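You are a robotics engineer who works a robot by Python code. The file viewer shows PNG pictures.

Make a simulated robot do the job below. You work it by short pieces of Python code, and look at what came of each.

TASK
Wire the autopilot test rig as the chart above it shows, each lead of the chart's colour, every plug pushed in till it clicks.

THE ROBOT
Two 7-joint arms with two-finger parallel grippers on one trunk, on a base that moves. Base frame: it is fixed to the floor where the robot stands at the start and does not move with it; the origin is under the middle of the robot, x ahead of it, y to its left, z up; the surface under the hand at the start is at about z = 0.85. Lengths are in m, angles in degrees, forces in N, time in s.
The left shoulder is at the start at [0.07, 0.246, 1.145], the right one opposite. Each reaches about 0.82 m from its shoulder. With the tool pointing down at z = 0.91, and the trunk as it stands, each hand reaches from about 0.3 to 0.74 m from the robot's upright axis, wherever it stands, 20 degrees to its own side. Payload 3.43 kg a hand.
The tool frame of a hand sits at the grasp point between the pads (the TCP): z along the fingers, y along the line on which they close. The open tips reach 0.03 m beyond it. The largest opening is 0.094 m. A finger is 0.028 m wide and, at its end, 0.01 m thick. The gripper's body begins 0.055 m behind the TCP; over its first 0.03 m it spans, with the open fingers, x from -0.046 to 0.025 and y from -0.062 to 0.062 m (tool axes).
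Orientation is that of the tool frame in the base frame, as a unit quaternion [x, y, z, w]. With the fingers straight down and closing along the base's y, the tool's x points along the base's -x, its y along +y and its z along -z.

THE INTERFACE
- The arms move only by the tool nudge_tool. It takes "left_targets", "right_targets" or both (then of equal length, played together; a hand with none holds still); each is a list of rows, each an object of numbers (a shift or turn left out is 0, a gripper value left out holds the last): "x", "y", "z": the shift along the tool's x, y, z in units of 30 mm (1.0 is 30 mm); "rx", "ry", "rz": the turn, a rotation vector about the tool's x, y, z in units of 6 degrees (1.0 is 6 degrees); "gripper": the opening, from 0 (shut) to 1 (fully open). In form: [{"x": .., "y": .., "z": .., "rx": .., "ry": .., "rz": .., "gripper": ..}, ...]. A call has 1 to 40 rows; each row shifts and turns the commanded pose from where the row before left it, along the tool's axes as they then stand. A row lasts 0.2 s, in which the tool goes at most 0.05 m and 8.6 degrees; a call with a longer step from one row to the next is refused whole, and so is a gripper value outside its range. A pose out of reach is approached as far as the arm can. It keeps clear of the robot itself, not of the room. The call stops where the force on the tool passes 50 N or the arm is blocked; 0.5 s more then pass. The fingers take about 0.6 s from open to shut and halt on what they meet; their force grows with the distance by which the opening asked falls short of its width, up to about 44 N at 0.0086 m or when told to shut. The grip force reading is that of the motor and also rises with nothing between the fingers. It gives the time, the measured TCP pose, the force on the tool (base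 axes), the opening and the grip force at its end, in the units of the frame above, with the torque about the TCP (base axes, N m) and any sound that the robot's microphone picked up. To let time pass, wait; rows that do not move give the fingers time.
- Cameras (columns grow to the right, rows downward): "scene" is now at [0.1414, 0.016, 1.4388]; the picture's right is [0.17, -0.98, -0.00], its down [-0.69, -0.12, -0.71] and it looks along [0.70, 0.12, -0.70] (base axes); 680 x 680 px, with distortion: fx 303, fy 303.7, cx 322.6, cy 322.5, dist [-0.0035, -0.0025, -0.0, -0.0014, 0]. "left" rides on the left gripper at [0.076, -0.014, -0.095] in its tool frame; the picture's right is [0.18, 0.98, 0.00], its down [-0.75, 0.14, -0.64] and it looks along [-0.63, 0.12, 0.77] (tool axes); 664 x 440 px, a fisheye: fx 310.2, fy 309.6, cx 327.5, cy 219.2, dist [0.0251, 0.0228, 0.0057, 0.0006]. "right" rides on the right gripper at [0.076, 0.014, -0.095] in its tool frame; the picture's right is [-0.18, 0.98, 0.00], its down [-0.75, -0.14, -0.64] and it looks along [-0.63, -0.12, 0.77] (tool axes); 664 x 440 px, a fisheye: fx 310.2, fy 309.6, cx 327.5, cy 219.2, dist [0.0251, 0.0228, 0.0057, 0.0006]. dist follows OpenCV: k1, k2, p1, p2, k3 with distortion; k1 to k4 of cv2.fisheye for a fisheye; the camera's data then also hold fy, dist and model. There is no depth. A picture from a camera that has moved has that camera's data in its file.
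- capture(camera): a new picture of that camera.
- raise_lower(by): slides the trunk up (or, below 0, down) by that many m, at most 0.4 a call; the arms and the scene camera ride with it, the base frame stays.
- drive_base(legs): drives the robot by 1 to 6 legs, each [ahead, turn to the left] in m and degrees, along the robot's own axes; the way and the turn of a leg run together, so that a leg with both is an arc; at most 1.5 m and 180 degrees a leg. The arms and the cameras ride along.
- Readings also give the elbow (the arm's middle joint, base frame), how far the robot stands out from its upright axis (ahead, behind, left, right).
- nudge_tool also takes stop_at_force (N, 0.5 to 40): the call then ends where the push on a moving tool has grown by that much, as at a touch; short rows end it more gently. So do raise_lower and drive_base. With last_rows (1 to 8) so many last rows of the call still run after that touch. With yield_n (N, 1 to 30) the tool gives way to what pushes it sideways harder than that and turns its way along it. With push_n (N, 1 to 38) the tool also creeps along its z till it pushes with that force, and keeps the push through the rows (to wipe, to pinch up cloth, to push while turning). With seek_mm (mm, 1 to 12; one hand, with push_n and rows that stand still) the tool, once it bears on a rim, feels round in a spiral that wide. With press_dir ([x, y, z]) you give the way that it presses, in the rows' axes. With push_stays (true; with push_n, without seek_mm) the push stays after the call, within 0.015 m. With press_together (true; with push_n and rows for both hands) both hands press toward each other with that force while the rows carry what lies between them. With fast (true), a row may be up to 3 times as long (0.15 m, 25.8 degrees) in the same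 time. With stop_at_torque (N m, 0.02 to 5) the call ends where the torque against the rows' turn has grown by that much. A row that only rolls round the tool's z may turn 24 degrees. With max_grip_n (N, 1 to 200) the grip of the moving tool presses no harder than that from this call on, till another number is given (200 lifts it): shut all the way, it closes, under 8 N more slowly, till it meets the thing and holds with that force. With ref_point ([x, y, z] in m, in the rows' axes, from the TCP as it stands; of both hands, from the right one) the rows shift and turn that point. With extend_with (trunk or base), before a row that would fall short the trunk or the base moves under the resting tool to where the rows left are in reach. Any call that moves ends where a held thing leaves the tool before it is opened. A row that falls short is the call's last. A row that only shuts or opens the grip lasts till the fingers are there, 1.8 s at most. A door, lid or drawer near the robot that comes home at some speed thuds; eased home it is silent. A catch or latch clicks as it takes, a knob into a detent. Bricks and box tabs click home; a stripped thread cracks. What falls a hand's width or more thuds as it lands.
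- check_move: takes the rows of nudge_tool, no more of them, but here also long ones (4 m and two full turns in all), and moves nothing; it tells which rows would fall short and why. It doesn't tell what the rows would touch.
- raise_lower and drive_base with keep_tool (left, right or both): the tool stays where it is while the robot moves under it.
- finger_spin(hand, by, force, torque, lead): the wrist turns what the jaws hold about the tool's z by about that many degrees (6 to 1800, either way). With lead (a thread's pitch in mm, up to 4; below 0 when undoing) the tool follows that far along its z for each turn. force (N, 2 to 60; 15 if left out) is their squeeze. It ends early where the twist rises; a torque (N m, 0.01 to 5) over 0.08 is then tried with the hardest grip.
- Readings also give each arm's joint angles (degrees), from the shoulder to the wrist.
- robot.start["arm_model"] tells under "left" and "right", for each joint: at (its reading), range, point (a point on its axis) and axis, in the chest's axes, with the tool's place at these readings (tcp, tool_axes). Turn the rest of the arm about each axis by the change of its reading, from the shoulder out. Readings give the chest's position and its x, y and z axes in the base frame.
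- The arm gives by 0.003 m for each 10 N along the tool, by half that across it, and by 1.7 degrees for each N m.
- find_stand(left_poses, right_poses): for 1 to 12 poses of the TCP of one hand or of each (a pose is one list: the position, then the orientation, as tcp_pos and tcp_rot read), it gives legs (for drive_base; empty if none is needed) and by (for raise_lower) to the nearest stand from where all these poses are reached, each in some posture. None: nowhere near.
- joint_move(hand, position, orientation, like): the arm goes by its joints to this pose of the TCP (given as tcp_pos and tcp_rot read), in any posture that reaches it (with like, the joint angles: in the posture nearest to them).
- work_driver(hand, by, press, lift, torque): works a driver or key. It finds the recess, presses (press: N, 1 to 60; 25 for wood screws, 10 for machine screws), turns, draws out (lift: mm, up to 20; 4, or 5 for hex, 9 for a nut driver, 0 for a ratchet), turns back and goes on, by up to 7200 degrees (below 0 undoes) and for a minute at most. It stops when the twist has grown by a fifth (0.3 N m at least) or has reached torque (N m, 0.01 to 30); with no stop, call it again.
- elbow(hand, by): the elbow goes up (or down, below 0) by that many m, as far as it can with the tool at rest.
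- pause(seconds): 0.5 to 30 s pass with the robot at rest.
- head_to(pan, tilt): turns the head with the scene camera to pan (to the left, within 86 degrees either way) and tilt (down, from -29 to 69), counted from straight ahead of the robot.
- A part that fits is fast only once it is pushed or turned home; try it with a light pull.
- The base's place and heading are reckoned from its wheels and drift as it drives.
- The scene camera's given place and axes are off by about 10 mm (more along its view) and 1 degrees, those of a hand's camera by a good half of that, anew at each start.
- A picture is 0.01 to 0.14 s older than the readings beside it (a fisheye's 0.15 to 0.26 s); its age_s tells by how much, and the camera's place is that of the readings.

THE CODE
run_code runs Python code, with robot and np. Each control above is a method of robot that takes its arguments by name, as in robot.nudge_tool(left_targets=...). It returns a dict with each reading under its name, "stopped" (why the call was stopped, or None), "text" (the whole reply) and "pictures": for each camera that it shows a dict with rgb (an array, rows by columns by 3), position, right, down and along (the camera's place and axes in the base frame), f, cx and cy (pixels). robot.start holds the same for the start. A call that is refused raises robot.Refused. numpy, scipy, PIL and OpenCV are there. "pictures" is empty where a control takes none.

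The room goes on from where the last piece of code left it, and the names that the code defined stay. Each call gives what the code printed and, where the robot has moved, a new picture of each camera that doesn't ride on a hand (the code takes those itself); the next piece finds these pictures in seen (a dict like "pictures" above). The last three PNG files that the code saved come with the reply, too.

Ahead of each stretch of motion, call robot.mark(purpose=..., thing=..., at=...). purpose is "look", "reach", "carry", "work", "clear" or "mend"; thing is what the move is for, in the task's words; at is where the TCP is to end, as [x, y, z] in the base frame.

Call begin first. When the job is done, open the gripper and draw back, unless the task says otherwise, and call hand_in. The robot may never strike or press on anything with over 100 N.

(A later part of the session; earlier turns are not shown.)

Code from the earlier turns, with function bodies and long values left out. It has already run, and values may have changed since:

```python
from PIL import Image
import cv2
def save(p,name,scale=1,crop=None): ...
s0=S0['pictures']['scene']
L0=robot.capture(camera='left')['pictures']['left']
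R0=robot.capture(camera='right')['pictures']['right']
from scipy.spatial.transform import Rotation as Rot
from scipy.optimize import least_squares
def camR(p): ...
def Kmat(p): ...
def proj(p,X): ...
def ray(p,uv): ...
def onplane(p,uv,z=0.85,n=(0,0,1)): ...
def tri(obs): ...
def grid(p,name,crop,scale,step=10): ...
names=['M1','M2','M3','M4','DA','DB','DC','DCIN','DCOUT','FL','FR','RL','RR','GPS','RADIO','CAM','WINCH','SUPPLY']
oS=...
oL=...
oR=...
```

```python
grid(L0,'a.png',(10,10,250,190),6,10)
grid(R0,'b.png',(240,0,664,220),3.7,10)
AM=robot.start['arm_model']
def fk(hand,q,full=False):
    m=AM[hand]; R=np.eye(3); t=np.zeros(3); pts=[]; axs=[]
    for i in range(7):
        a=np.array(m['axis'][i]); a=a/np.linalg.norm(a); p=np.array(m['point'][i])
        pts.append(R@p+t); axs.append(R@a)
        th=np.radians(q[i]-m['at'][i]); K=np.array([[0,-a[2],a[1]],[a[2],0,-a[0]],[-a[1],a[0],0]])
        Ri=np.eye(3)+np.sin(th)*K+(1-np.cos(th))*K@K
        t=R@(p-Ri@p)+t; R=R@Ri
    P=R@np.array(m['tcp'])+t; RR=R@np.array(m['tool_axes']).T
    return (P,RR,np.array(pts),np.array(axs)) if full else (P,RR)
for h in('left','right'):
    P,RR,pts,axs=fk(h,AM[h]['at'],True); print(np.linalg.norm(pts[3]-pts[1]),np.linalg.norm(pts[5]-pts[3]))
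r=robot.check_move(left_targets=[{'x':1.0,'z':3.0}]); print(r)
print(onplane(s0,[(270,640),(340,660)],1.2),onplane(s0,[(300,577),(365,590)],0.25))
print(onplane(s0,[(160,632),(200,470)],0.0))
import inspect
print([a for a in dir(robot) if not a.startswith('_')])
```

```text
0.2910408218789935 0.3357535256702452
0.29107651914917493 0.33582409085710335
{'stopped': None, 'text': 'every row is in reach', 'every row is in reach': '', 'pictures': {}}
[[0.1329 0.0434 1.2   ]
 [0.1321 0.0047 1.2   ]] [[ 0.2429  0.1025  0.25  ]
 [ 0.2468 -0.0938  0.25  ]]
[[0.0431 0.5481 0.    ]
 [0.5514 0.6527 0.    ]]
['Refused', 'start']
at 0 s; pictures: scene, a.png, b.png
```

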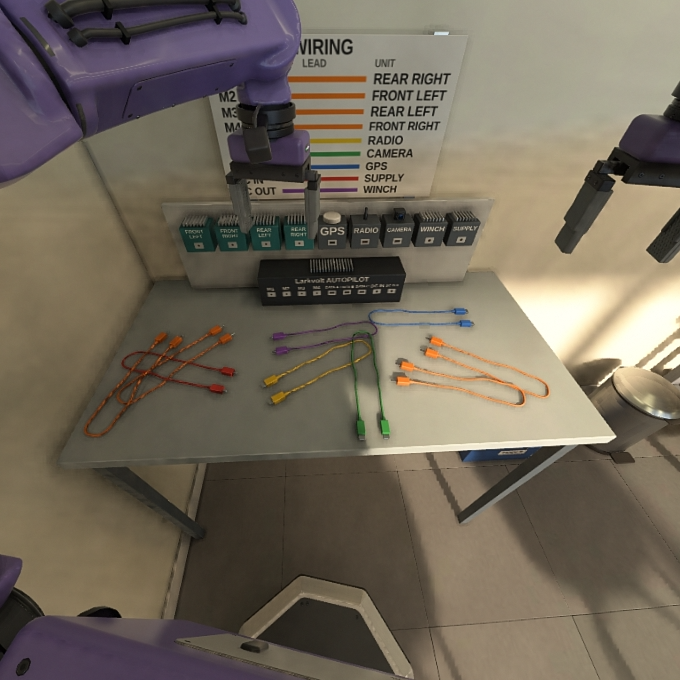

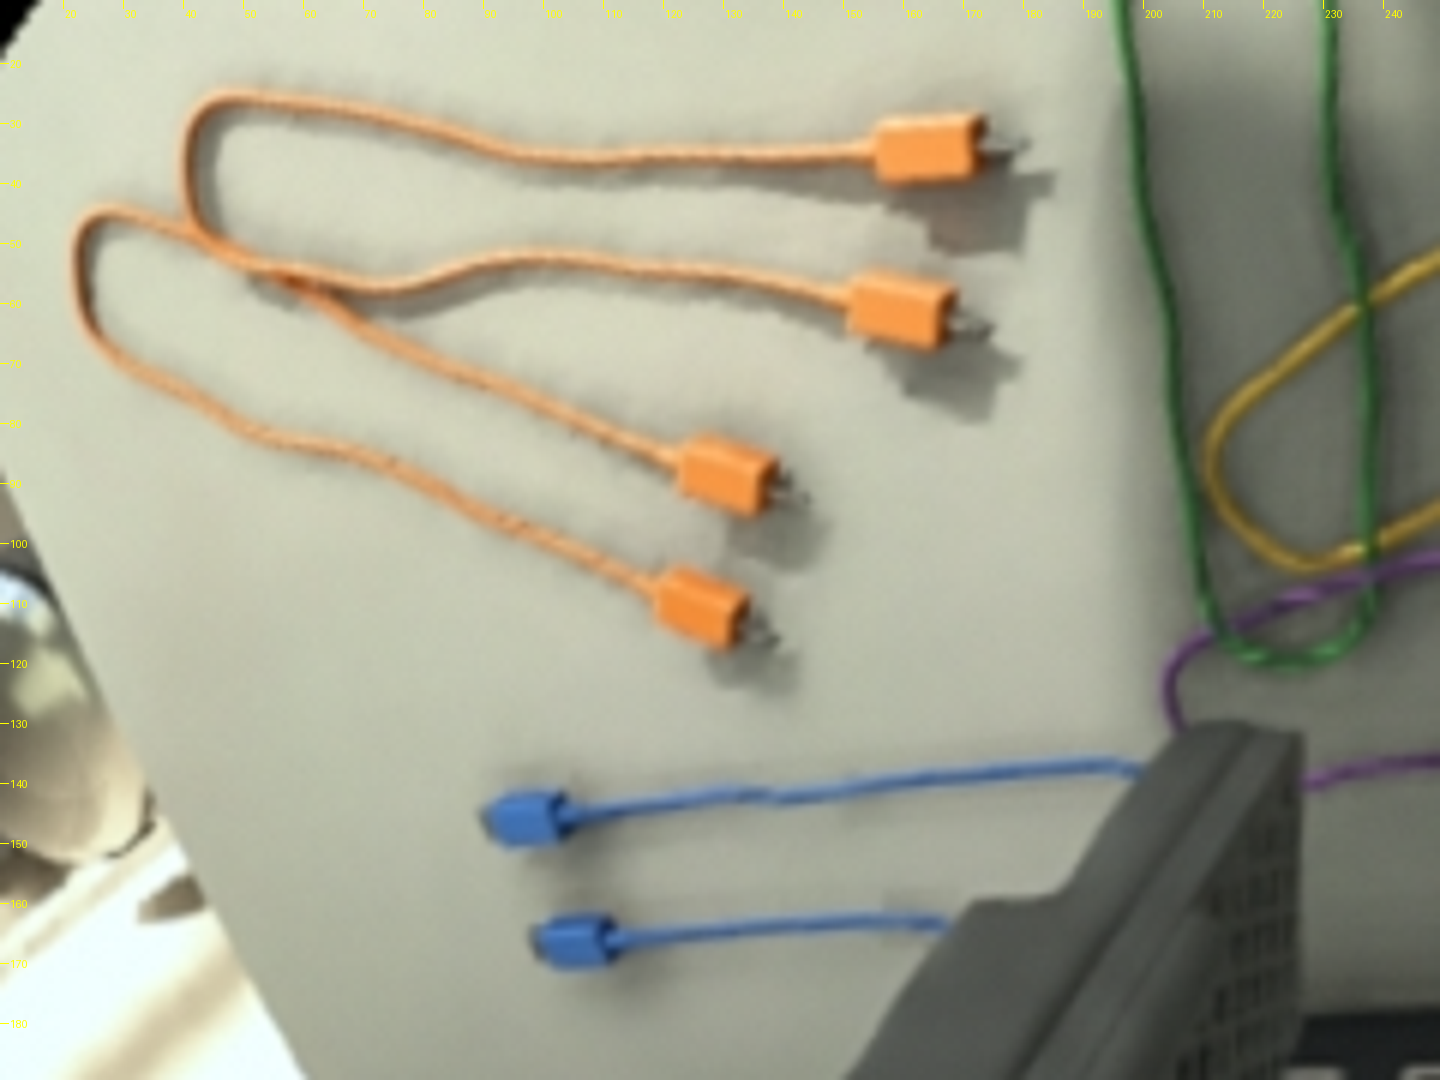

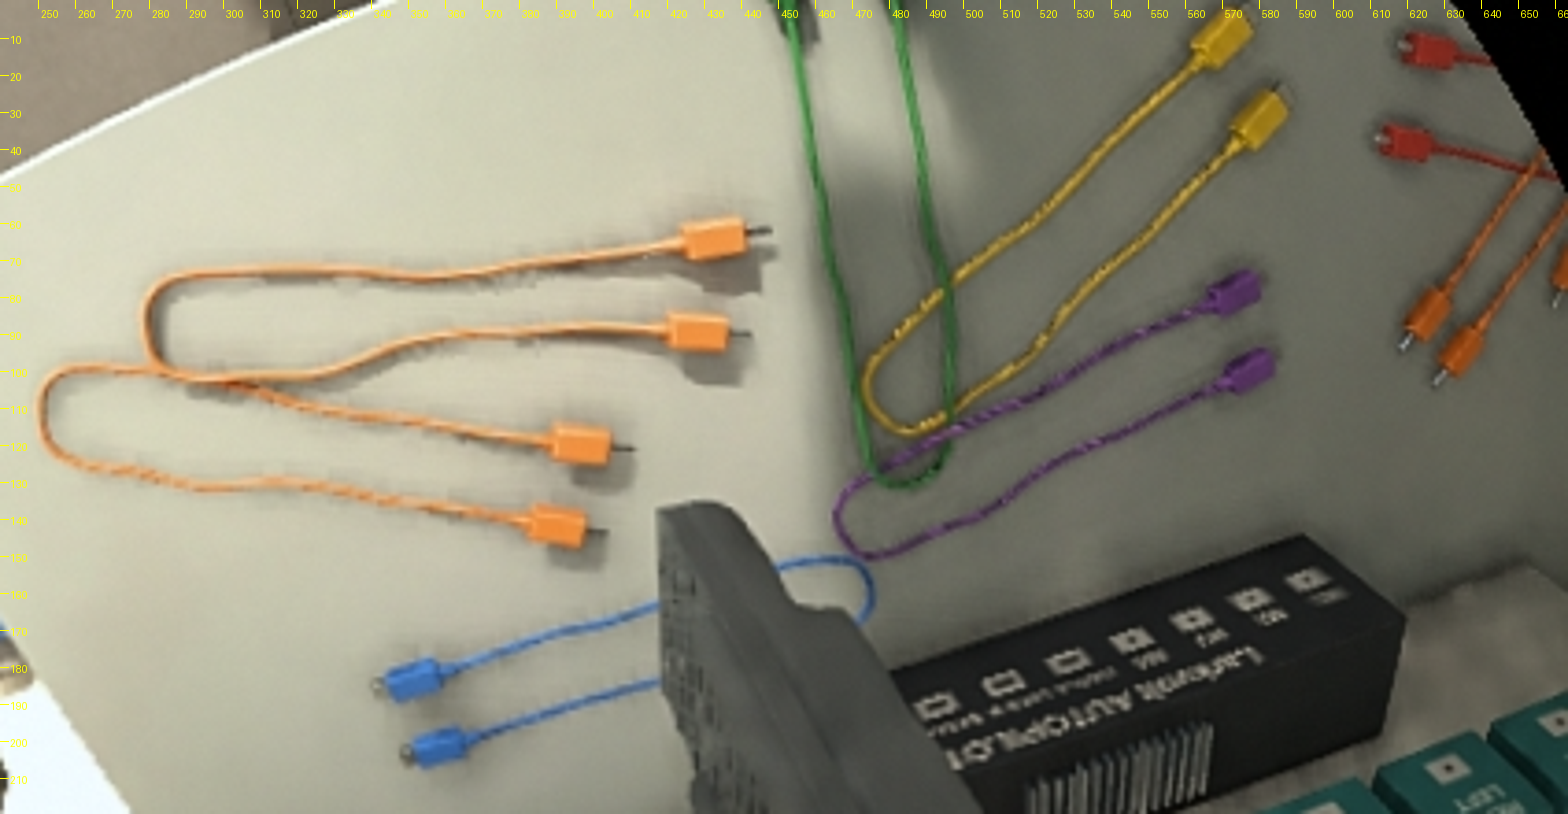

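```python
def adj(p,e):
    # e: 3 translation, 3 rotvec in camera axes
    M=camR(p); q=dict(p); q['position']=np.array(p['position'])+M.T@e[:3]
    M2=Rot.from_rotvec(e[3:6]).as_matrix().T@M
    q['right'],q['down'],q['along']=M2; return q
plugs0={'C1':[(402.5,380.7),(164.3,34.3),(432.6,63.8)],'C2':[(406.5,365.8),(159.6,61),(428.3,89.3)],'D1':[(431,352.7),(130.5,88.6),(396.7,119.6)],'D2':[(436,341),(126,110.8),(390.3,141.6)],
'B1':[(465,322.8),(97.5,146),(351.3,183.3)],'B2':[(459.3,310.8),(105.3,166.3),(358.3,201.4)],
'Y1':[(277.6,397.4),None,(570,10.7)],'Y2':[(270.2,380.5),(365,23),(579.8,31.3)],'P1':[(281.3,350),(351.4,81),(573.5,78.5)],'P2':[(277.7,335.6),(357.7,109.8),(577.3,99.6)],
'R1':[(216.5,388.3),(445.5,16.3),(625.8,13.2)],'R2':[(227.5,371),(432.5,45.8),(619.8,38.2)],'O1':[(225.3,338.2),(440,110),(625.3,84)],'O2':[(215,329.8),(455,127.6),(634,94.6)],
'A1':[(175.3,341.3),(506.6,112),None],'A2':[(160.3,336.8),(524.6,121.6),None]}
uo=dict(zip(names,[4,3,2,1,0,-1,-2,-3,-4,4,3,2,1,0,-1,-2,-3,-4]))
def sock(g,n):
    x,y,z,yaw,sp,dx,dl,z2,sp2=g; a=np.array([np.cos(yaw),np.sin(yaw),0]); l=np.array([-np.sin(yaw),np.cos(yaw),0])
    if names.index(n)<9: return np.array([x,y,z])+l*sp*uo[n]
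    return np.array([x,y,z2])+a*dx+l*(dl+sp2*uo[n])
pk=list(plugs0)
def res(v):
    cams=[adj(p,v[6*i:6*i+6]) for i,p in enumerate((s0,L0,R0))]; g=v[18:27]; zp=v[27]; r=[]
    for c,o in zip(cams,(oS,oL,oR)):
        for n in o: r+=list((proj(c,sock(g,n))[0]-o[n])/0.3)
    for j,k in enumerate(pk):
        X=[v[28+2*j],v[29+2*j],zp]
        for c,uv in zip(cams,plugs0[k]):
            if uv: r+=list((proj(c,X)[0]-uv)/0.5)
    r+=list(v[0:3]/[.006,.006,.01])+list(v[3:6]/np.radians(.7))
    for i in(1,2): r+=list(v[6*i:6*i+3]/.0035)+list(v[6*i+3:6*i+6]/np.radians(.4))
    return np.array(r)
v0=np.r_[np.zeros(18),[.807,.105,.888,.21,.042,.04,0,1.025,.085],.855,np.concatenate([onplane(s0,plugs0[k][0],.855)[0][:2] for k in pk])]
sol=least_squares(res,v0,x_scale=0.01); v=sol.x
print(np.sqrt(np.mean(sol.fun**2)))
for i in range(3): print(v[6*i:6*i+3]*1000,np.degrees(v[6*i+3:6*i+6]))
print(v[18:28],np.degrees(v[21]))
E={'scene':v[:6].copy(),'left':v[6:12].copy(),'right':v[12:18].copy()}; G=v[18:27].copy()
def rigax(G): 
    return np.array([np.cos(G[3]),np.sin(G[3]),0]),np.array([-np.sin(G[3]),np.cos(G[3]),0])
def torig(X):
    a,l=rigax(G); X=np.atleast_2d(X); d=X-[G[0],G[1],0]; return np.c_[d@a,d@l,X[:,2]]
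def fromrig(P):
    a,l=rigax(G); P=np.atleast_2d(np.array(P,float)); return np.array([G[0],G[1],0])+P[:,:1]*a+P[:,1:2]*l+P[:,2:3]*[0,0,1]
def topview(p,name,z=0.855,ar=(-0.45,0.1),lr=(0.6,-0.6),ppm=1300,step=0.05):
    from PIL import ImageDraw
    W=int((lr[0]-lr[1])*ppm); H=int((ar[1]-ar[0])*ppm)
    ll,aa=np.meshgrid(lr[0]-(np.arange(W)+.5)/ppm,ar[1]-(np.arange(H)+.5)/ppm)
    uv=proj(p,fromrig(np.c_[aa.ravel(),ll.ravel(),np.full(aa.size,z)])).astype(np.float32)
    im=cv2.remap(p['rgb'],uv[:,0].reshape(H,W),uv[:,1].reshape(H,W),cv2.INTER_CUBIC)
    im=Image.fromarray(im); d=ImageDraw.Draw(im)
    for l in np.arange(np.ceil(lr[1]/step)*step,lr[0],step):
        X=(lr[0]-l)*ppm; d.text((X+2,2),'%.2f'%l,fill=(255,255,0))
        for a in np.arange(np.ceil(ar[0]/step)*step,ar[1],step):
            Y=(ar[1]-a)*ppm; d.line([(X-3,Y),(X+3,Y)],fill=(255,255,255)); d.line([(X,Y-3),(X,Y+3)],fill=(255,255,255))
    for a in np.arange(np.ceil(ar[0]/step)*step,ar[1],step): d.text((2,(ar[1]-a)*ppm),'%.2f'%a,fill=(255,255,0))
    im.save(name)
topview(adj(s0,E['scene']),'a.png',v[27])
for j,k in enumerate(pk): print(k,torig([v[28+2*j],v[29+2*j],v[27]])[0])
print('robot',torig([0,0,0]))
print('wall',torig(onplane(adj(s0,E['scene']),[(160,632),(185,530)],0.0)))
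```

```text
0.39092570805055327
[ 1.8502 -1.7827 10.7666] [-0.9855  0.1262 -0.0092]
[ 0.5619 -0.5216  3.3604] [-0.2543 -0.3691 -0.3653]
[-1.05   -0.0663 -4.4928] [ 0.1498  0.2339 -0.0469]
[0.8027 0.1035 0.8865 0.2199 0.0422 0.0353 0.0001 1.0236 0.0844 0.8489] 12.596558115385351
C1 [-0.274  -0.1447  0.8489]
C2 [-0.2331 -0.1637  0.8489]
D1 [-0.1972 -0.2336  0.8489]
D2 [-0.1593 -0.2577  0.8489]
B1 [-0.0995 -0.3571  0.8489]
B2 [-0.0519 -0.3593  0.8489]
Y1 [-0.3028  0.1369  0.8489]
Y2 [-0.26    0.1565  0.8489]
P1 [-0.1712  0.1365  0.8489]
P2 [-0.1233  0.1468  0.8489]
R1 [-0.2755  0.274   0.8489]
R2 [-0.2294  0.258   0.8489]
O1 [-0.126   0.2819  0.8489]
O2 [-0.0949  0.3137  0.8489]
A1 [-0.1303  0.4066  0.8489]
A2 [-0.1149  0.4492  0.8489]
robot [[-0.806  0.074  0.   ]]
wall [[-0.6595  0.5934  0.    ]
 [-0.3729  0.5868  0.    ]]
at 0 s; pictures: a.png
```

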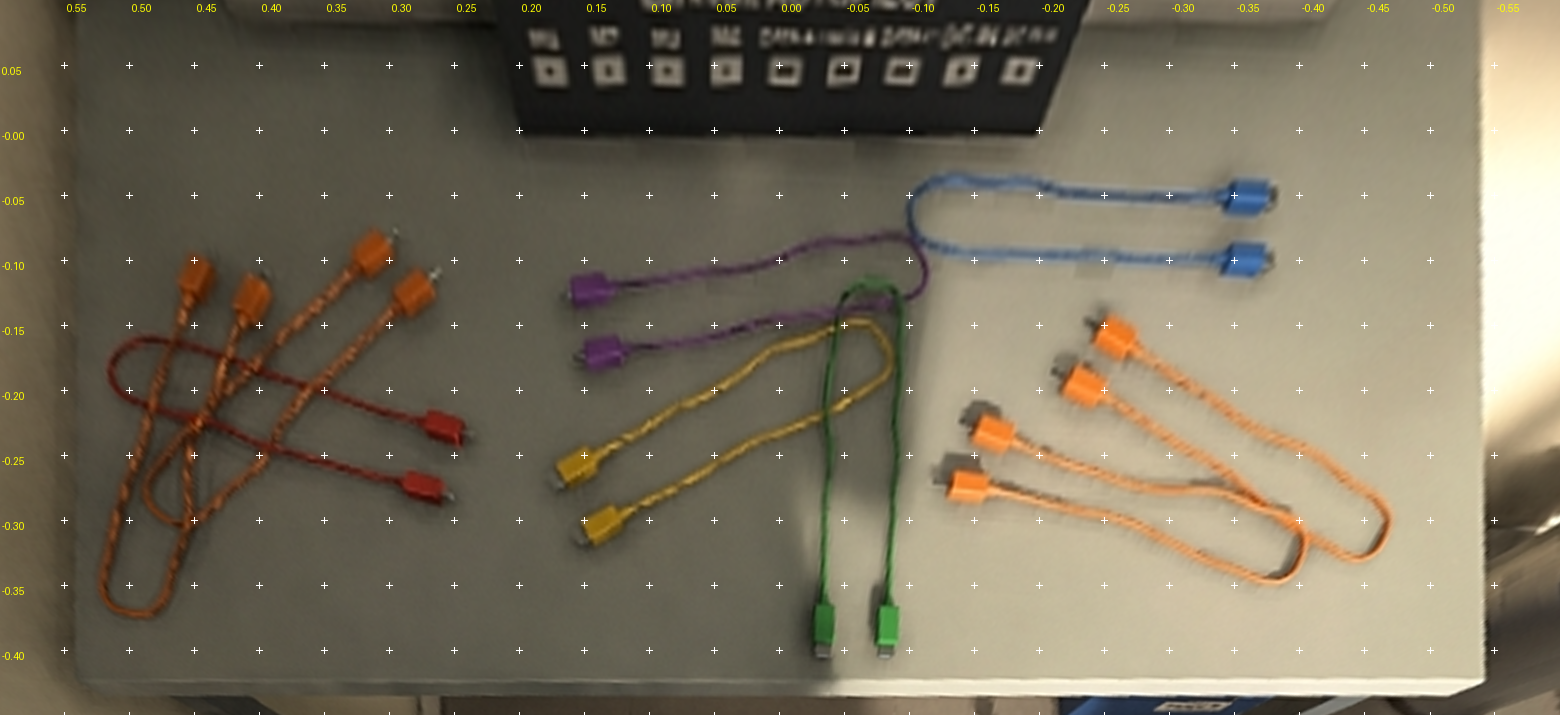

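```python
TH=np.radians(20)
def toolR(head,th=None):
    th=TH if th is None else th
    h=np.array([np.cos(head),np.sin(head),0]); Z=np.array([0,0,1.])
    z=h*np.sin(th)-Z*np.cos(th); x=-h*np.cos(th)-Z*np.sin(th); return np.c_[x,np.cross(z,x),z]
def ik(hand,q,P,R,it=40):
    q=np.array(q,float); rg=np.array(AM[hand]['range'])
    for _ in range(it):
        p,r,pts,axs=fk(hand,q,True)
        e=np.r_[P-p,0.2*Rot.from_matrix(R@r.T).as_rotvec()]
        if np.linalg.norm(e)<2e-4: break
        J=np.r_[np.cross(axs,p-pts).T,0.2*axs.T]
        w=np.clip(np.minimum(q-rg[:,0],rg[:,1]-q)/25,0.05,1)
        dq=w*((J.T)@np.linalg.solve((J*w)@J.T+1e-4*np.eye(6),e)); m=np.abs(dq).max()
        if m>0.3: dq*=0.3/m
        q=np.clip(q+np.degrees(dq),rg[:,0]+1,rg[:,1]-1)
    return q,np.linalg.norm(e)
def follow(hand,q,P0,h0,P1,h1,n=12,th0=None):
    worst=0
    for s in np.linspace(0,1,n+1)[1:]:
        th=TH if th0 is None else th0+(TH-th0)*s
        q,e=ik(hand,q,P0+(P1-P0)*s,toolR(h0+(h1-h0)*s,th),15); worst=max(worst,e)
    return q,e,worst
pl={'C1':(-.274,-.145,84),'C2':(-.233,-.164,70),'D1':(-.197,-.234,62),'D2':(-.159,-.258,57),'B1':(-.0995,-.357,-90),'B2':(-.052,-.359,-90),'Y1':(-.303,.137,120),'Y2':(-.26,.156,120),'P1':(-.171,.136,100),'P2':(-.123,.147,97),'R1':(-.275,.274,-105),'R2':(-.229,.258,-105),'O1':(-.126,.282,-45),'O2':(-.095,.314,-40),'A1':(-.13,.407,-18),'A2':(-.115,.449,-15),'G1':(-.38,-.035,180),'G2':(-.38,-.084,180)}
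def test(ar,lr,zc,hand,keys):
    off=np.array([ar,lr,zc]); P0,R0_=fk(hand,AM[hand]['at'])
    home=np.array([-.15,.15 if hand=='left' else -.15,1.0])-off
    qh,e,w=follow(hand,AM[hand]['at'],P0,0,home,0,th0=0)
    print(hand,'home',np.round(qh),round(w,4))
    for k in keys:
        if k in pl: a,l,h=pl[k]; P=np.array([a,l,.882])-0.013*np.array([np.cos(np.radians(h)),np.sin(np.radians(h)),0])
        else: P=torig(sock(G,k))[0]+[-.028,0,.028]; h=0
        if hand=='left' and h==180: h=-180
        q,e,w=follow(hand,qh,home,0,P-off,np.radians(h))
        pts=fk(hand,q,True)[2]
        print('  ',k,np.round(q),'err %.3f %.3f'%(e,w),'elbow',np.round(pts[3]+off,2))
test(-.61,0.0,1.145,'left',['A1','A2','O1','R1','R2','G1','P1','Y1','B1','M1','M4','DC','DCIN','FL','RR','GPS','CAM'])
test(-.61,0.0,1.145,'right',['C1','D2','B1','B2','G1','G2','P1','P2','Y1','Y2','M1','M3','DA','DCOUT','SUPPLY','GPS','RR','RL','FR'])
```

```text
left home [163.   4.  19. 126. -30. -28.  55.] 0.0
   A1 [156.  51. -11. 114. -56. -27.   5.] err 0.000 0.000 elbow [-0.44  0.48  1.29]
   A2 [155.  56. -10. 106. -52. -33.   1.] err 0.000 0.000 elbow [-0.45  0.49  1.27]
   O1 [143.  49.   9. 117. -56. -32.  -6.] err 0.000 0.000 elbow [-0.4   0.46  1.28]
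   R1 [167.  71.  -9. 131. -51. -62. -59.] err 0.000 0.000 elbow [-0.49  0.52  1.23]
   R2 [143.  67.  16. 123. -47. -62. -58.] err 0.000 0.000 elbow [-0.44  0.51  1.23]
   G1 [106.   8.  64. 117. -43. -70. -68.] err 0.000 0.000 elbow [-0.26  0.26  1.21]
   P1 [140. -22.  17. 103.  -2. -52. 153.] err 0.000 0.000 elbow [-0.35  0.13  1.33]
   Y1 [152. -22.  27. 126.   5. -43. 170.] err 0.000 0.000 elbow [-0.39  0.13  1.37]
   B1 [ 78. -22.  90.  27. -70. -78.  -6.] err 0.304 0.304 elbow [-0.29  0.11  1.09]
   M1 [135.   3.  15.  98. -33. -27.  48.] err 0.000 0.000 elbow [-0.32  0.25  1.33]
   M4 [132. -12.  22.  87. -26. -34.  59.] err 0.000 0.000 elbow [-0.31  0.17  1.31]
   DC [120. -22.  32.  65. -29. -52.  74.] err 0.000 0.000 elbow [-0.3   0.12  1.26]
   DCIN [110. -22.  44.  53. -41. -64.  82.] err 0.000 0.000 elbow [-0.29  0.12  1.21]
   FL [146.  29.  13.  86. -25. -55.  28.] err 0.000 0.000 elbow [-0.37  0.38  1.34]
   RR [140.  -1.  26.  80. -16. -55.  51.] err 0.000 0.000 elbow [-0.34  0.23  1.35]
   GPS [136. -11.  30.  69. -13. -61.  59.] err 0.000 0.000 elbow [-0.33  0.18  1.33]
   CAM [100. -22.  91.  14. -68. -98.  77.] err 0.053 0.053 elbow [-0.29  0.11  1.19]
right home [ 47.  36. 140. 126. -17. 156. 171.] 0.0009
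   C1 [ 17.  62. 146. 140.  40. 100. 125.] err 0.000 0.000 elbow [-0.47 -0.49  1.01]
   D2 [ 25.  73. 146. 122.  53.  86. 137.] err 0.000 0.000 elbow [-0.48 -0.52  1.06]
   B1 [  16.    8.  146.  110. -102.  163.  171.] err 0.229 0.229 elbow [-0.44 -0.27  0.87]
   B2 [ 40.  23. 146.  82. -78. 163. 171.] err 0.149 0.149 elbow [-0.34 -0.34  0.95]
   G1 [ 59.  30.  99. 128.  42. 122.  54.] err 0.000 0.000 elbow [-0.31 -0.37  1.01]
   G2 [ 55.  41. 104. 134.  40. 125.  47.] err 0.000 0.000 elbow [-0.34 -0.41  1.01]
   P1 [ 54.   4. 115.  86.  27. 108. 116.] err 0.000 0.000 elbow [-0.3  -0.24  0.99]
   P2 [ 58.  -2. 118.  73.  28. 105. 113.] err 0.000 0.000 elbow [-0.29 -0.21  1.  ]
   Y1 [ 52.   7. 107. 105.  29. 111. 113.] err 0.000 0.000 elbow [-0.31 -0.25  0.97]
   Y2 [ 55.   2. 108.  94.  32. 110. 107.] err 0.000 0.000 elbow [-0.3  -0.23  0.99]
   M1 [ 57. -22. 146.  44. -39. 113. 171.] err 0.135 0.135 elbow [-0.31 -0.12  1.02]
   M3 [ 46. -22. 146.  65. -46. 123. 171.] err 0.021 0.021 elbow [-0.33 -0.12  0.98]
   DA [ 44.  -5. 143.  81. -37. 130. 171.] err 0.000 0.000 elbow [-0.32 -0.2   0.96]
   DCOUT [ 42.  24. 145.  98. -13. 127. 171.] err 0.000 0.000 elbow [-0.34 -0.35  0.96]
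   SUPPLY [ 63.  44. 145.  86.  10. 129. 155.] err 0.000 0.000 elbow [-0.33 -0.44  1.07]
   GPS [ 70.  -3. 137.  69. -21. 139. 170.] err 0.000 0.000 elbow [-0.26 -0.21  1.07]
   RR [ 73. -22. 146.  50. -33. 131. 171.] err 0.007 0.007 elbow [-0.28 -0.12  1.09]
   RL [ 86. -22. 146.  25. -20. 114. 171.] err 0.137 0.137 elbow [-0.28 -0.12  1.15]
   FR [ 95. -22. 146.   7. -11. 101. 171.] err 0.223 0.223 elbow [-0.28 -0.12  1.19]
at 0 s; pictures: none, as the robot has not moved
```

```python
def rotm(a,th):
    K=np.array([[0,-a[2],a[1]],[a[2],0,-a[0]],[-a[1],a[0],0]]); return np.eye(3)+np.sin(th)*K+(1-np.cos(th))*K@K
def cr(a,b): return np.array([a[1]*b[2]-a[2]*b[1],a[2]*b[0]-a[0]*b[2],a[0]*b[1]-a[1]*b[0]])
def sp1(w,u,v):
    u=u-w*(w@u); v=v-w*(w@v); return np.arctan2(w@cr(u,v),u@v)
def dec3(w1,w2,w3,R):
    u=w3; v=R@w3; c=w1@w2
    al=(c*(w2@u)-w1@v)/(c*c-1); be=(c*(w1@v)-w2@u)/(c*c-1); x=cr(w1,w2)
    g2=(1-al*al-be*be-2*al*be*c)/(x@x)
    if g2<0: return []
    out=[]
    for s in(1,-1):
        z=al*w1+be*w2+s*np.sqrt(g2)*x; t2=sp1(w2,u,z); t1=sp1(w1,z,v)
        R3=(rotm(w1,t1)@rotm(w2,t2)).T@R; e=cr(w3,[.3,.5,.81]); out.append((t1,t2,sp1(w3,e,R3@e)))
    return out
ARM={}
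for h in('left','right'):
    m=AM[h]; ax=np.array(m['axis']); ax/=np.linalg.norm(ax,axis=1)[:,None]; pt=np.array(m['point'])
    ARM[h]=dict(ax=ax,S=pt[1],El=pt[3],W=pt[5],at=np.array(m['at']),rg=np.array(m['range']),T=np.array(m['tool_axes']).T)
    q4=np.arange(2,144.01,.25); A=ARM[h]
    A['q4']=q4; A['d']=np.array([np.linalg.norm(A['El']+rotm(ax[3],np.radians(t-A['at'][3]))@(A['W']-A['El'])-A['S']) for t in q4])
def wrap(x,lo): return (x-lo)%360+lo
def ikall(h,P,R,nsw=36):
    A=ARM[h]; ax=A['ax']; W=P-0.19*R[:,2]; dv=W-A['S']; d=np.linalg.norm(dv); out=[]
    i0=np.argmax(A['d'])
    if d>A['d'].max() or d<A['d'][-1]: return out
    q4=np.interp(-d,-A['d'][i0:],A['q4'][i0:]); R4=rotm(ax[3],np.radians(q4-A['at'][3]))
    w0=A['El']+R4@(A['W']-A['El'])-A['S']; w0/=np.linalg.norm(w0); n=dv/d
    c=cr(w0,n); Rb=rotm(c/np.linalg.norm(c),np.arctan2(np.linalg.norm(c),w0@n))
    for sw in np.arange(nsw)*2*np.pi/nsw:
        Rs=rotm(n,sw)@Rb
        for t in dec3(ax[0],ax[1],ax[2],Rs):
            q=wrap(np.degrees(t)+A['at'][:3],-180)
            if (q<A['rg'][:3,0]).any() or (q>A['rg'][:3,1]).any(): continue
            for t2 in dec3(ax[4],ax[5],ax[6],(Rs@R4).T@R@A['T'].T):
                qw=wrap(np.degrees(t2)+A['at'][4:],-180); qq=np.r_[q,q4,qw]
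                mg=np.minimum(qq-A['rg'][:,0],A['rg'][:,1]-qq).min()
                if mg>=0: out.append((mg,qq,A['S']+Rs@(A['El']-A['S'])))
    return out
def posefor(k):
    if k in pl:
        a,l,h=pl[k]; h=np.radians(h); return np.array([a,l,.882])-0.013*np.array([np.cos(h),np.sin(h),0]),h
    return torig(sock(G,k))[0]+[-.028,0,.028],0.
def reach(ar,lr,psi,zc=1.145,keys=None):
    Rz=rotm(np.array([0,0,1.]),np.radians(psi))
    for h in('left','right'):
        s=''
        for k in keys or (list(pl)+names):
            P,hd=posefor(k); o=[x for x in ikall(h,Rz.T@(P-[ar,lr,zc]),Rz.T@toolR(hd),24) if x[1][5]<0]
            if o: s+='%s:%d '%(k,max(x[0] for x in o))
        print((ar,lr,psi),h,s)
for st in[(-.61,0,0),(-.61,-.03,12),(-.61,0,15),(-.61,0,-15),(-.61,-.05,-15)]: reach(*st)
```

```text
(-0.61, 0, 0) left C1:1 Y1:18 Y2:24 P1:30 P2:22 R1:12 R2:21 O1:27 O2:34 A1:27 A2:33 G1:26 G2:29 M1:46 M2:48 M3:52 M4:45 DA:38 DB:30 DC:21 DCIN:11 FL:58 FR:55 RL:57 RR:47 GPS:33 RADIO:15 
(-0.61, 0, 0) right C1:4 C2:8 D1:14 D2:22 B1:33 B2:34 Y1:32 Y2:28 P1:31 P2:26 G1:16 G2:9 M2:12 M3:21 M4:30 DA:38 DB:45 DC:52 DCIN:48 DCOUT:46 RR:15 GPS:33 RADIO:47 CAM:57 WINCH:55 SUPPLY:58 
(-0.61, -0.03, 12) left Y1:25 Y2:33 P1:23 P2:17 R1:25 R2:33 O1:40 O2:49 A1:44 A2:52 G1:31 G2:22 M1:49 M2:43 M3:37 M4:30 DA:23 DB:15 DC:6 FL:58 FR:52 RL:42 RR:31 GPS:16 
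(-0.61, -0.03, 12) right D1:4 D2:11 B1:28 B2:34 Y1:33 Y2:38 P1:43 P2:39 G1:10 G2:3 M1:16 M2:27 M3:36 M4:44 DA:51 DB:45 DC:40 DCIN:37 DCOUT:34 RL:9 RR:32 GPS:48 RADIO:50 CAM:44 WINCH:42 SUPPLY:44 
(-0.61, 0, 15) left Y1:31 Y2:39 P1:22 P2:15 R1:25 R2:35 O1:42 O2:50 A1:43 A2:51 G1:23 G2:13 M1:40 M2:34 M3:27 M4:20 DA:12 DB:3 FL:50 FR:43 RL:33 RR:20 GPS:3 
(-0.61, 0, 15) right D1:3 D2:11 B1:30 B2:34 Y1:25 Y2:34 P1:40 P2:50 G1:3 M1:29 M2:38 M3:46 M4:49 DA:43 DB:38 DC:34 DCIN:32 DCOUT:30 RL:25 RR:43 GPS:53 RADIO:44 CAM:40 WINCH:39 SUPPLY:43 
(-0.61, 0, -15) left C1:20 C2:17 D1:2 Y1:4 Y2:10 P1:24 P2:29 R1:3 R2:10 O1:16 O2:23 A1:22 A2:29 G1:14 G2:23 M1:30 M2:32 M3:34 M4:38 DA:43 DB:49 DC:47 DCIN:38 DCOUT:29 FL:18 FR:39 RL:40 RR:44 GPS:53 RADIO:43 CAM:25 
(-0.61, 0, -15) right C1:17 C2:22 D1:28 D2:36 B1:29 B2:30 Y1:15 Y2:9 P1:9 P2:0 G1:28 G2:22 M4:3 DA:12 DB:20 DC:27 DCIN:34 DCOUT:40 GPS:3 RADIO:20 CAM:33 WINCH:43 SUPPLY:50 
(-0.61, -0.05, -15) left C1:30 C2:28 D1:15 D2:7 B1:14 Y2:6 P1:20 P2:22 R1:9 R2:15 O1:20 O2:29 A1:29 A2:37 G1:6 G2:14 M1:29 M2:30 M3:31 M4:34 DA:38 DB:42 DC:48 DCIN:48 DCOUT:40 FL:20 FR:26 RL:39 RR:41 GPS:47 RADIO:53 CAM:36 WINCH:16 
(-0.61, -0.05, -15) right C1:19 C2:23 D1:27 D2:35 B1:23 B2:25 Y1:5 G1:27 G2:28 DA:1 DB:11 DC:19 DCIN:26 DCOUT:33 RADIO:11 CAM:26 WINCH:37 SUPPLY:46
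at 0 s; pictures: none, as the robot has not moved
```

```python
import itertools,time
def marg(h,k,st,dz=0):
    ar,lr,psi,zc=st; Rz=rotm(np.array([0,0,1.]),np.radians(psi)); P,hd=posefor(k)
    o=[x[0] for x in ikall(h,Rz.T@(P+[0,0,dz]-[ar,lr,zc]),Rz.T@toolR(hd),18) if x[1][5]<0]
    return max(o) if o else -1
need={'left':['P1','P2','Y2','C1','C2','D1','D2','A1','A2','O1','R2','DCOUT','WINCH','FL','FR','M1'],'right':['B2','G2','DC','DB']}
t=time.time(); out=[]
for st in itertools.product([-.60,-.62],[-.04,-.07,-.10],[-8,-12,-16],[1.145,1.22]):
    m={h[0]+k:min(marg(h,k,st),marg(h,k,st,.05) if k in pl else 99) for h in need for k in need[h]}
    out.append((min(m.values()),st,m))
out.sort(key=lambda x:-x[0])
for o in out[:6]: print(round(o[0]),o[1],{k:int(x) for k,x in o[2].items()})
print(time.time()-t)
```

```text
6 (-0.62, -0.1, -8, 1.145) {'lP1': 19, 'lP2': 20, 'lY2': 9, 'lC1': 29, 'lC2': 24, 'lD1': 13, 'lD2': 6, 'lA1': 38, 'lA2': 42, 'lO1': 30, 'lR2': 24, 'lDCOUT': 37, 'lWINCH': 12, 'lFL': 55, 'lFR': 53, 'lM1': 38, 'rB2': 20, 'rG2': 30, 'rDC': 20, 'rDB': 11}
6 (-0.6, -0.1, -8, 1.145) {'lP1': 20, 'lP2': 19, 'lY2': 5, 'lC1': 28, 'lC2': 25, 'lD1': 16, 'lD2': 8, 'lA1': 34, 'lA2': 38, 'lO1': 26, 'lR2': 20, 'lDCOUT': 39, 'lWINCH': 16, 'lFL': 44, 'lFR': 46, 'lM1': 34, 'rB2': 18, 'rG2': 26, 'rDC': 23, 'rDB': 14}
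5 (-0.62, -0.07, -12, 1.145) {'lP1': 22, 'lP2': 20, 'lY2': 7, 'lC1': 28, 'lC2': 24, 'lD1': 14, 'lD2': 5, 'lA1': 31, 'lA2': 36, 'lO1': 24, 'lR2': 18, 'lDCOUT': 38, 'lWINCH': 12, 'lFL': 37, 'lFR': 44, 'lM1': 34, 'rB2': 25, 'rG2': 29, 'rDC': 19, 'rDB': 10}
4 (-0.62, -0.04, -16, 1.145) {'lP1': 20, 'lP2': 21, 'lY2': 5, 'lC1': 27, 'lC2': 25, 'lD1': 14, 'lD2': 4, 'lA1': 27, 'lA2': 35, 'lO1': 19, 'lR2': 13, 'lDCOUT': 39, 'lWINCH': 12, 'lFL': 21, 'lFR': 30, 'lM1': 30, 'rB2': 24, 'rG2': 28, 'rDC': 17, 'rDB': 9}
4 (-0.6, -0.07, -12, 1.145) {'lP1': 18, 'lP2': 20, 'lY2': 3, 'lC1': 27, 'lC2': 25, 'lD1': 15, 'lD2': 8, 'lA1': 28, 'lA2': 35, 'lO1': 20, 'lR2': 15, 'lDCOUT': 39, 'lWINCH': 16, 'lFL': 20, 'lFR': 33, 'lM1': 29, 'rB2': 22, 'rG2': 25, 'rDC': 22, 'rDB': 13}
3 (-0.62, -0.1, -12, 1.145) {'lP1': 18, 'lP2': 22, 'lY2': 6, 'lC1': 34, 'lC2': 25, 'lD1': 17, 'lD2': 7, 'lA1': 34, 'lA2': 41, 'lO1': 28, 'lR2': 22, 'lDCOUT': 44, 'lWINCH': 21, 'lFL': 37, 'lFR': 41, 'lM1': 35, 'rB2': 22, 'rG2': 29, 'rDC': 13, 'rDB': 3}
16.456458568572998
at 0 s; pictures: none, as the robot has not moved
```

```python
pl['Rf']=(-.26,.23,130)
tasks={'bl':('B2','DC'),'bu':('B1','GPS'),'gl':('G2','DB'),'gu':('G1','CAM'),'pl':('P2','DCOUT'),'pu':('P1','WINCH'),'yl':('Y2','DA'),'yu':('Y1','RADIO'),'rl':('R2','DCIN'),'ru':('Rf','SUPPLY'),'cl':('C2','M4'),'cu':('C1','FR'),'dl':('D2','M3'),'du':('D1','RL'),'al':('A1','M2'),'au':('A2','FL'),'ol':('O1','M1'),'ou':('O2','RR')}
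from functools import lru_cache
@lru_cache(None)
def mg(h,k,st): return marg(h,k,st)
t=time.time(); out=[]
for st in itertools.product([-.62,-.65],[-.06,-.11,-.16],[-5,-12,-20],[1.145,1.25]):
    m={}
    for tk,(g,s) in tasks.items():
        c=[(min(mg(h,g,st),mg(h,s,st)),h[0]) for h in('left','right')]; m[tk]=max(c)
    out.append((sorted(x[0] for x in m.values()),st,m))
out.sort(key=lambda x:-(x[0][0]+x[0][1]+x[0][2]))
for o in out[:7]: print(o[1],' '.join('%s:%s%d'%(k,x[1],x[0]) for k,x in o[2].items()))
print(time.time()-t)
sa=adj(s0,E['scene'])
print('crate',torig(onplane(sa,[(465,462),(532,458)],0.0)),'legs',torig(onplane(sa,[(462,521),(203,538)],0.0)))
```

```text
(-0.65, -0.16, -20, 1.25) bl:l35 bu:l41 gl:l10 gu:l6 pl:l35 pu:l30 yl:l18 yu:l10 rl:l37 ru:l24 cl:l23 cu:l30 dl:l7 du:l12 al:l42 au:l42 ol:l45 ou:l43
(-0.65, -0.11, -20, 1.25) bl:l20 bu:l30 gl:l15 gu:l10 pl:l30 pu:l25 yl:l17 yu:l10 rl:l36 ru:l12 cl:l24 cu:l31 dl:l3 du:l10 al:l41 au:l52 ol:l41 ou:l42
(-0.62, -0.16, -12, 1.25) bl:l23 bu:l30 gl:l12 gu:r8 pl:l27 pu:l23 yl:l17 yu:l10 rl:l41 ru:l16 cl:l24 cu:l34 dl:l3 du:l12 al:l42 au:l42 ol:l44 ou:l42
(-0.65, -0.16, -12, 1.25) bl:l14 bu:l26 gl:l16 gu:l12 pl:l29 pu:l25 yl:l23 yu:l15 rl:l46 ru:l7 cl:l20 cu:l37 dl:l7 du:l5 al:l49 au:l42 ol:l50 ou:l50
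(-0.62, -0.11, -20, 1.25) bl:l27 bu:l33 gl:l12 gu:l6 pl:l27 pu:l21 yl:l12 yu:l5 rl:l31 ru:l16 cl:l30 cu:l29 dl:l2 du:l17 al:l34 au:l46 ol:l35 ou:l35
(-0.62, -0.16, -20, 1.25) bl:l39 bu:l35 gl:l6 gu:l2 pl:l32 pu:l24 yl:l13 yu:l5 rl:l33 ru:l19 cl:l29 cu:l27 dl:l6 du:l19 al:l35 au:l46 ol:l38 ou:l29
(-0.62, -0.16, -5, 1.145) bl:l13 bu:l21 gl:l8 gu:r16 pl:l23 pu:l20 yl:l13 yu:l5 rl:l36 ru:r-1 cl:l22 cu:l31 dl:l7 du:l15 al:l42 au:l49 ol:l35 ou:l43
21.523715257644653
crate [[-0.169  -0.6228  0.    ]
 [-0.1672 -0.9414  0.    ]] legs [[-0.3957 -0.5244  0.    ]
 [-0.4027  0.5095  0.    ]]
at 0 s; pictures: none, as the robot has not moved
```

```python
ks=['B1','B2','G1','G2','P1','P2','Y1','Y2','R1','R2','Rf','C1','C2','D1','D2','A2','O1','M1','DCOUT','FL','SUPPLY']
t=time.time(); out=[]
for st in itertools.product([-.63,-.66,-.69],[-.14,-.18,-.22],[-10,-17,-24],[1.20,1.25]):
    m={k:mg('left',k,st) for k in ks}; s=sorted(m.values()); out.append((s[0]+s[1]+s[2],st,m))
out.sort(key=lambda x:-x[0])
for o in out[:8]: print(o[1],' '.join('%s:%d'%(k,x) for k,x in o[2].items()))
def post(st,h='left',keys=ks):
    ar,lr,psi,zc=st; Rz=rotm(np.array([0,0,1.]),np.radians(psi))
    for k in keys:
        P,hd=posefor(k); o=[x for x in ikall(h,Rz.T@(P-[ar,lr,zc]),Rz.T@toolR(hd),72) if x[1][5]<0]
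        if o:
            b=max(o,key=lambda x:x[0]); print(k,len(o),np.round(b[1]),np.round(Rz@b[2]+[ar,lr,zc],2))
post(out[0][1])
```

```text
(-0.69, -0.22, -17, 1.25) B1:43 B2:34 G1:12 G2:14 P1:38 P2:43 Y1:20 Y2:30 R1:41 R2:48 Rf:38 C1:29 C2:13 D1:7 D2:13 A2:17 O1:58 M1:57 DCOUT:62 FL:41 SUPPLY:31
(-0.69, -0.18, -17, 1.25) B1:35 B2:22 G1:14 G2:17 P1:34 P2:38 Y1:19 Y2:28 R1:40 R2:43 Rf:35 C1:31 C2:16 D1:8 D2:9 A2:45 O1:56 M1:56 DCOUT:57 FL:53 SUPPLY:18
(-0.69, -0.14, -24, 1.25) B1:40 B2:31 G1:11 G2:15 P1:34 P2:38 Y1:14 Y2:22 R1:32 R2:38 Rf:28 C1:36 C2:21 D1:6 D2:11 A2:60 O1:49 M1:51 DCOUT:62 FL:47 SUPPLY:25
(-0.69, -0.18, -17, 1.2) B1:38 B2:29 G1:8 G2:11 P1:33 P2:37 Y1:14 Y2:23 R1:34 R2:41 Rf:30 C1:31 C2:19 D1:10 D2:10 A2:52 O1:47 M1:55 DCOUT:59 FL:48 SUPPLY:18
(-0.66, -0.22, -10, 1.25) B1:34 B2:25 G1:12 G2:15 P1:31 P2:35 Y1:19 Y2:28 R1:42 R2:41 Rf:36 C1:31 C2:15 D1:6 D2:9 A2:33 O1:57 M1:60 DCOUT:54 FL:48 SUPPLY:20
(-0.69, -0.18, -24, 1.25) B1:48 B2:41 G1:9 G2:11 P1:36 P2:43 Y1:15 Y2:24 R1:33 R2:39 Rf:31 C1:29 C2:20 D1:7 D2:14 A2:45 O1:53 M1:44 DCOUT:57 FL:52 SUPPLY:37
(-0.69, -0.22, -17, 1.2) B1:46 B2:38 G1:7 G2:8 P1:37 P2:41 Y1:15 Y2:25 R1:36 R2:43 Rf:34 C1:25 C2:16 D1:11 D2:15 A2:33 O1:55 M1:51 DCOUT:58 FL:41 SUPPLY:31
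(-0.66, -0.14, -24, 1.25) B1:43 B2:37 G1:6 G2:10 P1:29 P2:36 Y1:9 Y2:17 R1:29 R2:34 Rf:23 C1:31 C2:24 D1:13 D2:10 A2:61 O1:45 M1:42 DCOUT:55 FL:47 SUPPLY:31
B1 34 [ 69.  21.  91.  64. -75. -69. -14.] [-0.28 -0.01  1.15]
B2 36 [ 72.  12.  89.  44. -65. -69. -27.] [-0.28 -0.05  1.16]
G1 33 [125.  -2.  -9. 131.  46. -22. 156.] [-0.31 -0.08  1.39]
G2 30 [ 126.    9.    3.  129.   -8.  -19. -149.] [-0.3  -0.04  1.39]
P1 25 [121.  16. -18. 102. -25. -26. 131.] [-0.28  0.    1.37]
P2 43 [118.  20. -15.  90. -25. -34. 128.] [-0.28  0.02  1.35]
Y1 37 [124.  12. -24. 123. -27. -13. 146.] [-0.29 -0.01  1.39]
Y2 37 [123.  14. -25. 114. -12. -19. 132.] [-0.29  0.    1.38]
R1 79 [  43.  105.   90.   86.  -31.  -67. -110.] [-0.5   0.28  1.28]
R2 81 [  57.   98.   84.   80.  -35.  -74. -102.] [-0.48  0.28  1.25]
Rf 52 [123.  26. -31. 105.  -9. -26. 130.] [-0.29  0.06  1.37]
C1 24 [  49.   42.  101.  113.  -78. -134. -141.] [-0.33  0.11  1.1 ]
C2 25 [  32.   32.  123.  108.  -87. -150. -158.] [-0.37  0.08  1.04]
D1 15 [116. -12.  21.  93. -43. -49. 161.] [-0.32 -0.15  1.35]
D2 20 [109.  -6.  27.  82. -48. -59. 157.] [-0.3  -0.13  1.32]
A2 52 [ 46.  74.  94.  19. -17. -69. -51.] [-0.4   0.23  1.17]
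O1 69 [ 109.   40.  -40.   73.   83.  -60. -112.] [-0.3   0.13  1.3 ]
M1 48 [ 74.  79.  82.  81. -83. -56.  38.] [-0.39  0.24  1.22]
DCOUT 35 [ 78.  41.  82.  82. -95. -75.  87.] [-0.28  0.09  1.19]
FL 57 [126.  64.  12.  44. -20. -64.  -6.] [-0.36  0.2   1.3 ]
SUPPLY 34 [ 88.   8.  90.  47. -81. -93.  86.] [-0.27 -0.08  1.24]
at 0 s; pictures: none, as the robot has not moved
```

```python
def sols(h,k,st,n=24,dz=0):
    ar,lr,psi,zc=st; Rz=rotm(np.array([0,0,1.]),np.radians(psi)); P,hd=posefor(k)
    o=[x for x in ikall(h,Rz.T@(P+[0,0,dz]-[ar,lr,zc]),Rz.T@toolR(hd),n) if x[1][5]<0]
    s=np.degrees(hd)*(1 if h=='left' else -1)
    if abs(abs(s)-180)<1: return o
    return [x for x in o if abs(x[1][6]-(50+s))<110]
@lru_cache(None)
def mg(h,k,st):
    o=sols(h,k,st,24); return max([x[0] for x in o]) if o else -1
t=time.time(); out=[]
for st in itertools.product([-.61,-.65],[0.04,-.02,-.08,-.14],[-20,-10,0,10],[1.145,1.24]):
    m={}
    for tk,(g,s) in tasks.items():
        c=[(min(mg(h,g,st),mg(h,s,st)) if mg(h,s,st)>0 else -1,h[0]) for h in('left','right')]; m[tk]=max(c)
    out.append((sorted(x[0] for x in m.values()),st,m))
    if time.time()-t>100: break
out.sort(key=lambda x:-sum(min(y,12) for y in x[0]))
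for o in out[:10]: print(o[1],' '.join('%s:%s%d'%(k,x[1],x[0]) for k,x in o[2].items()))
print(time.time()-t,len(out)); OUT=out
```

```text
(-0.65, 0.04, 10, 1.24) bl:r42 bu:r38 gl:r13 gu:r17 pl:r43 pu:r49 yl:r46 yu:r36 rl:r-1 ru:r30 cl:r17 cu:r-1 dl:r33 du:r19 al:l27 au:l49 ol:l33 ou:l15
(-0.61, -0.02, 10, 1.24) bl:r31 bu:r27 gl:l14 gu:r18 pl:r35 pu:r40 yl:r36 yu:r40 rl:r-1 ru:r19 cl:r9 cu:r-1 dl:r21 du:r10 al:l43 au:l56 ol:l45 ou:l34
(-0.61, 0.04, -10, 1.145) bl:r37 bu:r22 gl:l32 gu:r19 pl:r17 pu:r24 yl:r23 yu:r28 rl:l11 ru:r6 cl:r17 cu:r-1 dl:r12 du:r-1 al:l19 au:l26 ol:l17 ou:l20
(-0.61, 0.04, 0, 1.24) bl:r40 bu:r35 gl:l19 gu:r19 pl:r31 pu:r36 yl:r35 yu:r39 rl:r-1 ru:r18 cl:r17 cu:r-1 dl:r27 du:r4 al:l33 au:l40 ol:l33 ou:l39
(-0.61, 0.04, 10, 1.24) bl:r39 bu:r35 gl:r6 gu:r11 pl:r39 pu:r43 yl:r40 yu:r30 rl:r-1 ru:r31 cl:r10 cu:r-1 dl:r25 du:r18 al:l34 au:l49 ol:l40 ou:l24
(-0.61, -0.02, 0, 1.24) bl:r32 bu:r29 gl:l31 gu:r26 pl:r18 pu:r25 yl:r23 yu:r28 rl:l13 ru:r4 cl:r17 cu:r-1 dl:r14 du:r-1 al:l40 au:l47 ol:l36 ou:l43
(-0.61, -0.02, 0, 1.145) bl:r32 bu:r29 gl:l32 gu:r18 pl:r22 pu:r27 yl:r24 yu:r28 rl:l16 ru:r6 cl:r8 cu:r-1 dl:r17 du:r-1 al:l21 au:l23 ol:l28 ou:l36
(-0.61, 0.04, -10, 1.24) bl:r36 bu:r23 gl:l32 gu:r27 pl:r14 pu:r22 yl:r22 yu:r28 rl:l17 ru:r4 cl:r18 cu:r-1 dl:r9 du:r-1 al:l27 au:l34 ol:l25 ou:l31
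(-0.61, -0.08, 10, 1.24) bl:r25 bu:r20 gl:l25 gu:r28 pl:r22 pu:r28 yl:r24 yu:r28 rl:l8 ru:r4 cl:r11 cu:r-1 dl:r18 du:r-1 al:l51 au:l64 ol:l49 ou:l43
(-0.65, -0.02, 0, 1.145) bl:r33 bu:r22 gl:l29 gu:r25 pl:r17 pu:r24 yl:r23 yu:r28 rl:l9 ru:r4 cl:r16 cu:r-1 dl:r10 du:r-1 al:l41 au:l49 ol:l37 ou:l44
36.00158429145813 64
at 0 s; pictures: none, as the robot has not moved
```

```python
n1={'right':['B2','DC','G2','DB','P2','DCOUT','Y2','DA','B1','GPS'],'left':['A1','M2','O1','M4','R2','DCIN']}
n2={'right':['Rf','SUPPLY','P1','WINCH','Y1','G1','C1','C2','D1','M1','RL'],'left':['O2','A2','FR','FL']}
t=time.time()
for a_,l_,zc in itertools.product([-.62,-.65],[-.02,.01],[1.19,1.24]):
    for nn,ys in((n1,[-12,-6]),(n2,[10,16])):
        for y in ys:
            m={h[0]+k:mg(h,k,(a_,l_,y,zc)) for h in nn for k in nn[h]}
            print((a_,l_,y,zc),' '.join('%s:%d'%(k,x) for k,x in sorted(m.items(),key=lambda x:x[1])[:5]))
print(time.time()-t)
```

```text
(-0.62, -0.02, -12, 1.19) rP2:-1 rGPS:3 rY2:7 rDA:11 lR2:19
(-0.62, -0.02, -6, 1.19) rP2:8 rY2:15 rGPS:17 rG2:22 rDA:22
(-0.62, -0.02, 10, 1.19) rC1:1 rC2:5 rRL:6 rD1:11 rM1:12
(-0.62, -0.02, 16, 1.19) rC1:-1 rC2:1 rD1:7 rG1:10 rRL:22
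(-0.62, -0.02, -12, 1.24) rP2:-1 rGPS:3 rY2:6 rDA:8 rDB:17
(-0.62, -0.02, -6, 1.24) rP2:5 rY2:14 rGPS:17 rDA:20 lDCIN:23
(-0.62, -0.02, 10, 1.24) rRL:7 rC1:7 rM1:9 rC2:11 rD1:16
(-0.62, -0.02, 16, 1.24) rC1:3 rC2:7 rD1:13 rG1:15 rRL:22
(-0.62, 0.01, -12, 1.19) rP2:4 rGPS:11 rY2:14 lR2:16 rDA:17
(-0.62, 0.01, -6, 1.19) rP2:15 lDCIN:18 rG2:18 lR2:21 rY2:21
(-0.62, 0.01, 10, 1.19) rC1:1 rC2:5 rG1:11 rD1:12 rRL:17
(-0.62, 0.01, 16, 1.19) rC1:-1 rC2:1 rG1:6 rD1:9 rY1:26
(-0.62, 0.01, -12, 1.24) rP2:1 rGPS:11 rY2:13 rDA:15 lR2:21
(-0.62, 0.01, -6, 1.24) rP2:13 lDCIN:16 rY2:21 rG2:23 rGPS:23
(-0.62, 0.01, 10, 1.24) rC1:7 rC2:11 rG1:16 rRL:17 rD1:18
(-0.62, 0.01, 16, 1.24) rC1:3 rC2:7 rG1:11 rD1:14 rSUPPLY:27
(-0.65, -0.02, -12, 1.19) rP2:-1 rGPS:-1 rDA:3 rY2:5 rDB:13
(-0.65, -0.02, -6, 1.19) rP2:1 rGPS:9 rY2:13 rDA:16 lDCIN:21
(-0.65, -0.02, 10, 1.19) rRL:-1 rM1:5 rC1:7 rC2:11 rD1:17
(-0.65, -0.02, 16, 1.19) rC1:2 rC2:6 rD1:13 rG1:14 rRL:16
(-0.65, -0.02, -12, 1.24) rP2:-1 rDA:-1 rGPS:-1 rY2:3 rDB:10
(-0.65, -0.02, -6, 1.24) rP2:-1 rGPS:9 rY2:12 rDA:14 lDCIN:19
(-0.65, -0.02, 10, 1.24) rM1:-1 rRL:-1 rC1:12 rC2:16 rRf:17
(-0.65, -0.02, 16, 1.24) rC1:8 rC2:12 rRL:16 rD1:18 rM1:18
(-0.65, 0.01, -12, 1.19) rP2:-1 rGPS:-1 rDA:10 rY2:11 rDB:19
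(-0.65, 0.01, -6, 1.19) rP2:10 lDCIN:13 rGPS:16 rY2:20 rDA:23
(-0.65, 0.01, 10, 1.19) rC1:7 rRL:9 rC2:11 rG1:15 rM1:16
(-0.65, 0.01, 16, 1.19) rC1:2 rC2:7 rG1:10 rD1:14 rRL:25
(-0.65, 0.01, -12, 1.24) rP2:-1 rGPS:-1 rDA:7 rY2:10 rDB:17
(-0.65, 0.01, -6, 1.24) rP2:6 lDCIN:10 rGPS:17 rY2:18 rDA:21
(-0.65, 0.01, 10, 1.24) rRL:9 rC1:12 rM1:13 rC2:16 rG1:20
(-0.65, 0.01, 16, 1.24) rC1:8 rC2:12 rG1:15 rD1:19 rRL:25
4.1807146072387695
at 0 s; pictures: none, as the robot has not moved
```

```python
def simlegs(legs,x=0.0038,y=-0.0016,h=-0.1):
    h=np.radians(h)
    for d,t in legs:
        t=np.radians(t); c=d*np.sinc(t/2/np.pi); x+=c*np.cos(h+t/2); y+=c*np.sin(h+t/2); h+=t
    return np.r_[torig([x,y,0])[0][:2],np.degrees(h-G[3])]
f=least_squares(lambda v:(simlegs([[0.04,v[0]],[v[1],v[2]]])-[-.63,.01,-4])*[100,100,1],[-15,.15,24])
legs=[[0.04,float(f.x[0])],[float(f.x[1]),float(f.x[2])]]; print(legs,simlegs(legs))
B2=fromrig([-.052,-.346,.882])[0]
robot.mark(purpose='reach',thing='blue lead plug',at=[float(x) for x in B2])
r=robot.raise_lower(by=0.095); print(r['stopped'])
r=robot.drive_base(legs=legs); print(r['text']); LAST=r
```

```text
[[0.04, -20.724755440871267], [0.14517149145026287, 29.42131355625919]] [-0.63  0.01 -4.  ]
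None
time: 5.3
left_tcp_pos: [0.7137, 0.2238, 1.3243]
left_tcp_rot: [-0.079, 0.997, 0.0, -0.002]
left_wrist_force: [-0.1, 0.3, -0.9]
left_moment: [-0.02, 0.02, -0.03]
left_gripper_width: 0.0944
left_grasp_force: 0.0
left_joint angles: [147.1, 6.0, 27.7, 58.9, 18.3, -113.9, 57.6]
left_elbow: [0.3823, 0.2777, 1.4672]
right_tcp_pos: [0.7385, -0.2029, 1.3634]
right_tcp_rot: [-0.08, 0.997, 0.0, -0.001]
right_wrist_force: [-0.4, 0.3, 0.1]
right_moment: [0.01, 0.02, -0.01]
right_gripper_width: 0.0939
right_grasp_force: 0.0
right_joint angles: [146.3, 32.8, 52.1, 68.2, 82.1, 134.3, 155.6]
right_elbow: [0.4648, -0.3659, 1.4432]
trunk travel left (down, up): [-0.82, 0.02]
robot x, y, heading: [0.1802, -0.0236, 9.2]
stands out: [0.626, 0.272, 0.335, 0.461]
chest position: [0.1803, -0.0213, 1.2408]
chest axes: [[0.9874, 0.1582, -0.0011], [-0.1582, 0.9874, -0.0008], [0.001, 0.0009, 1.0]]
head pan, tilt: [10.0, 44.4]
at 5 s; pictures: scene
```

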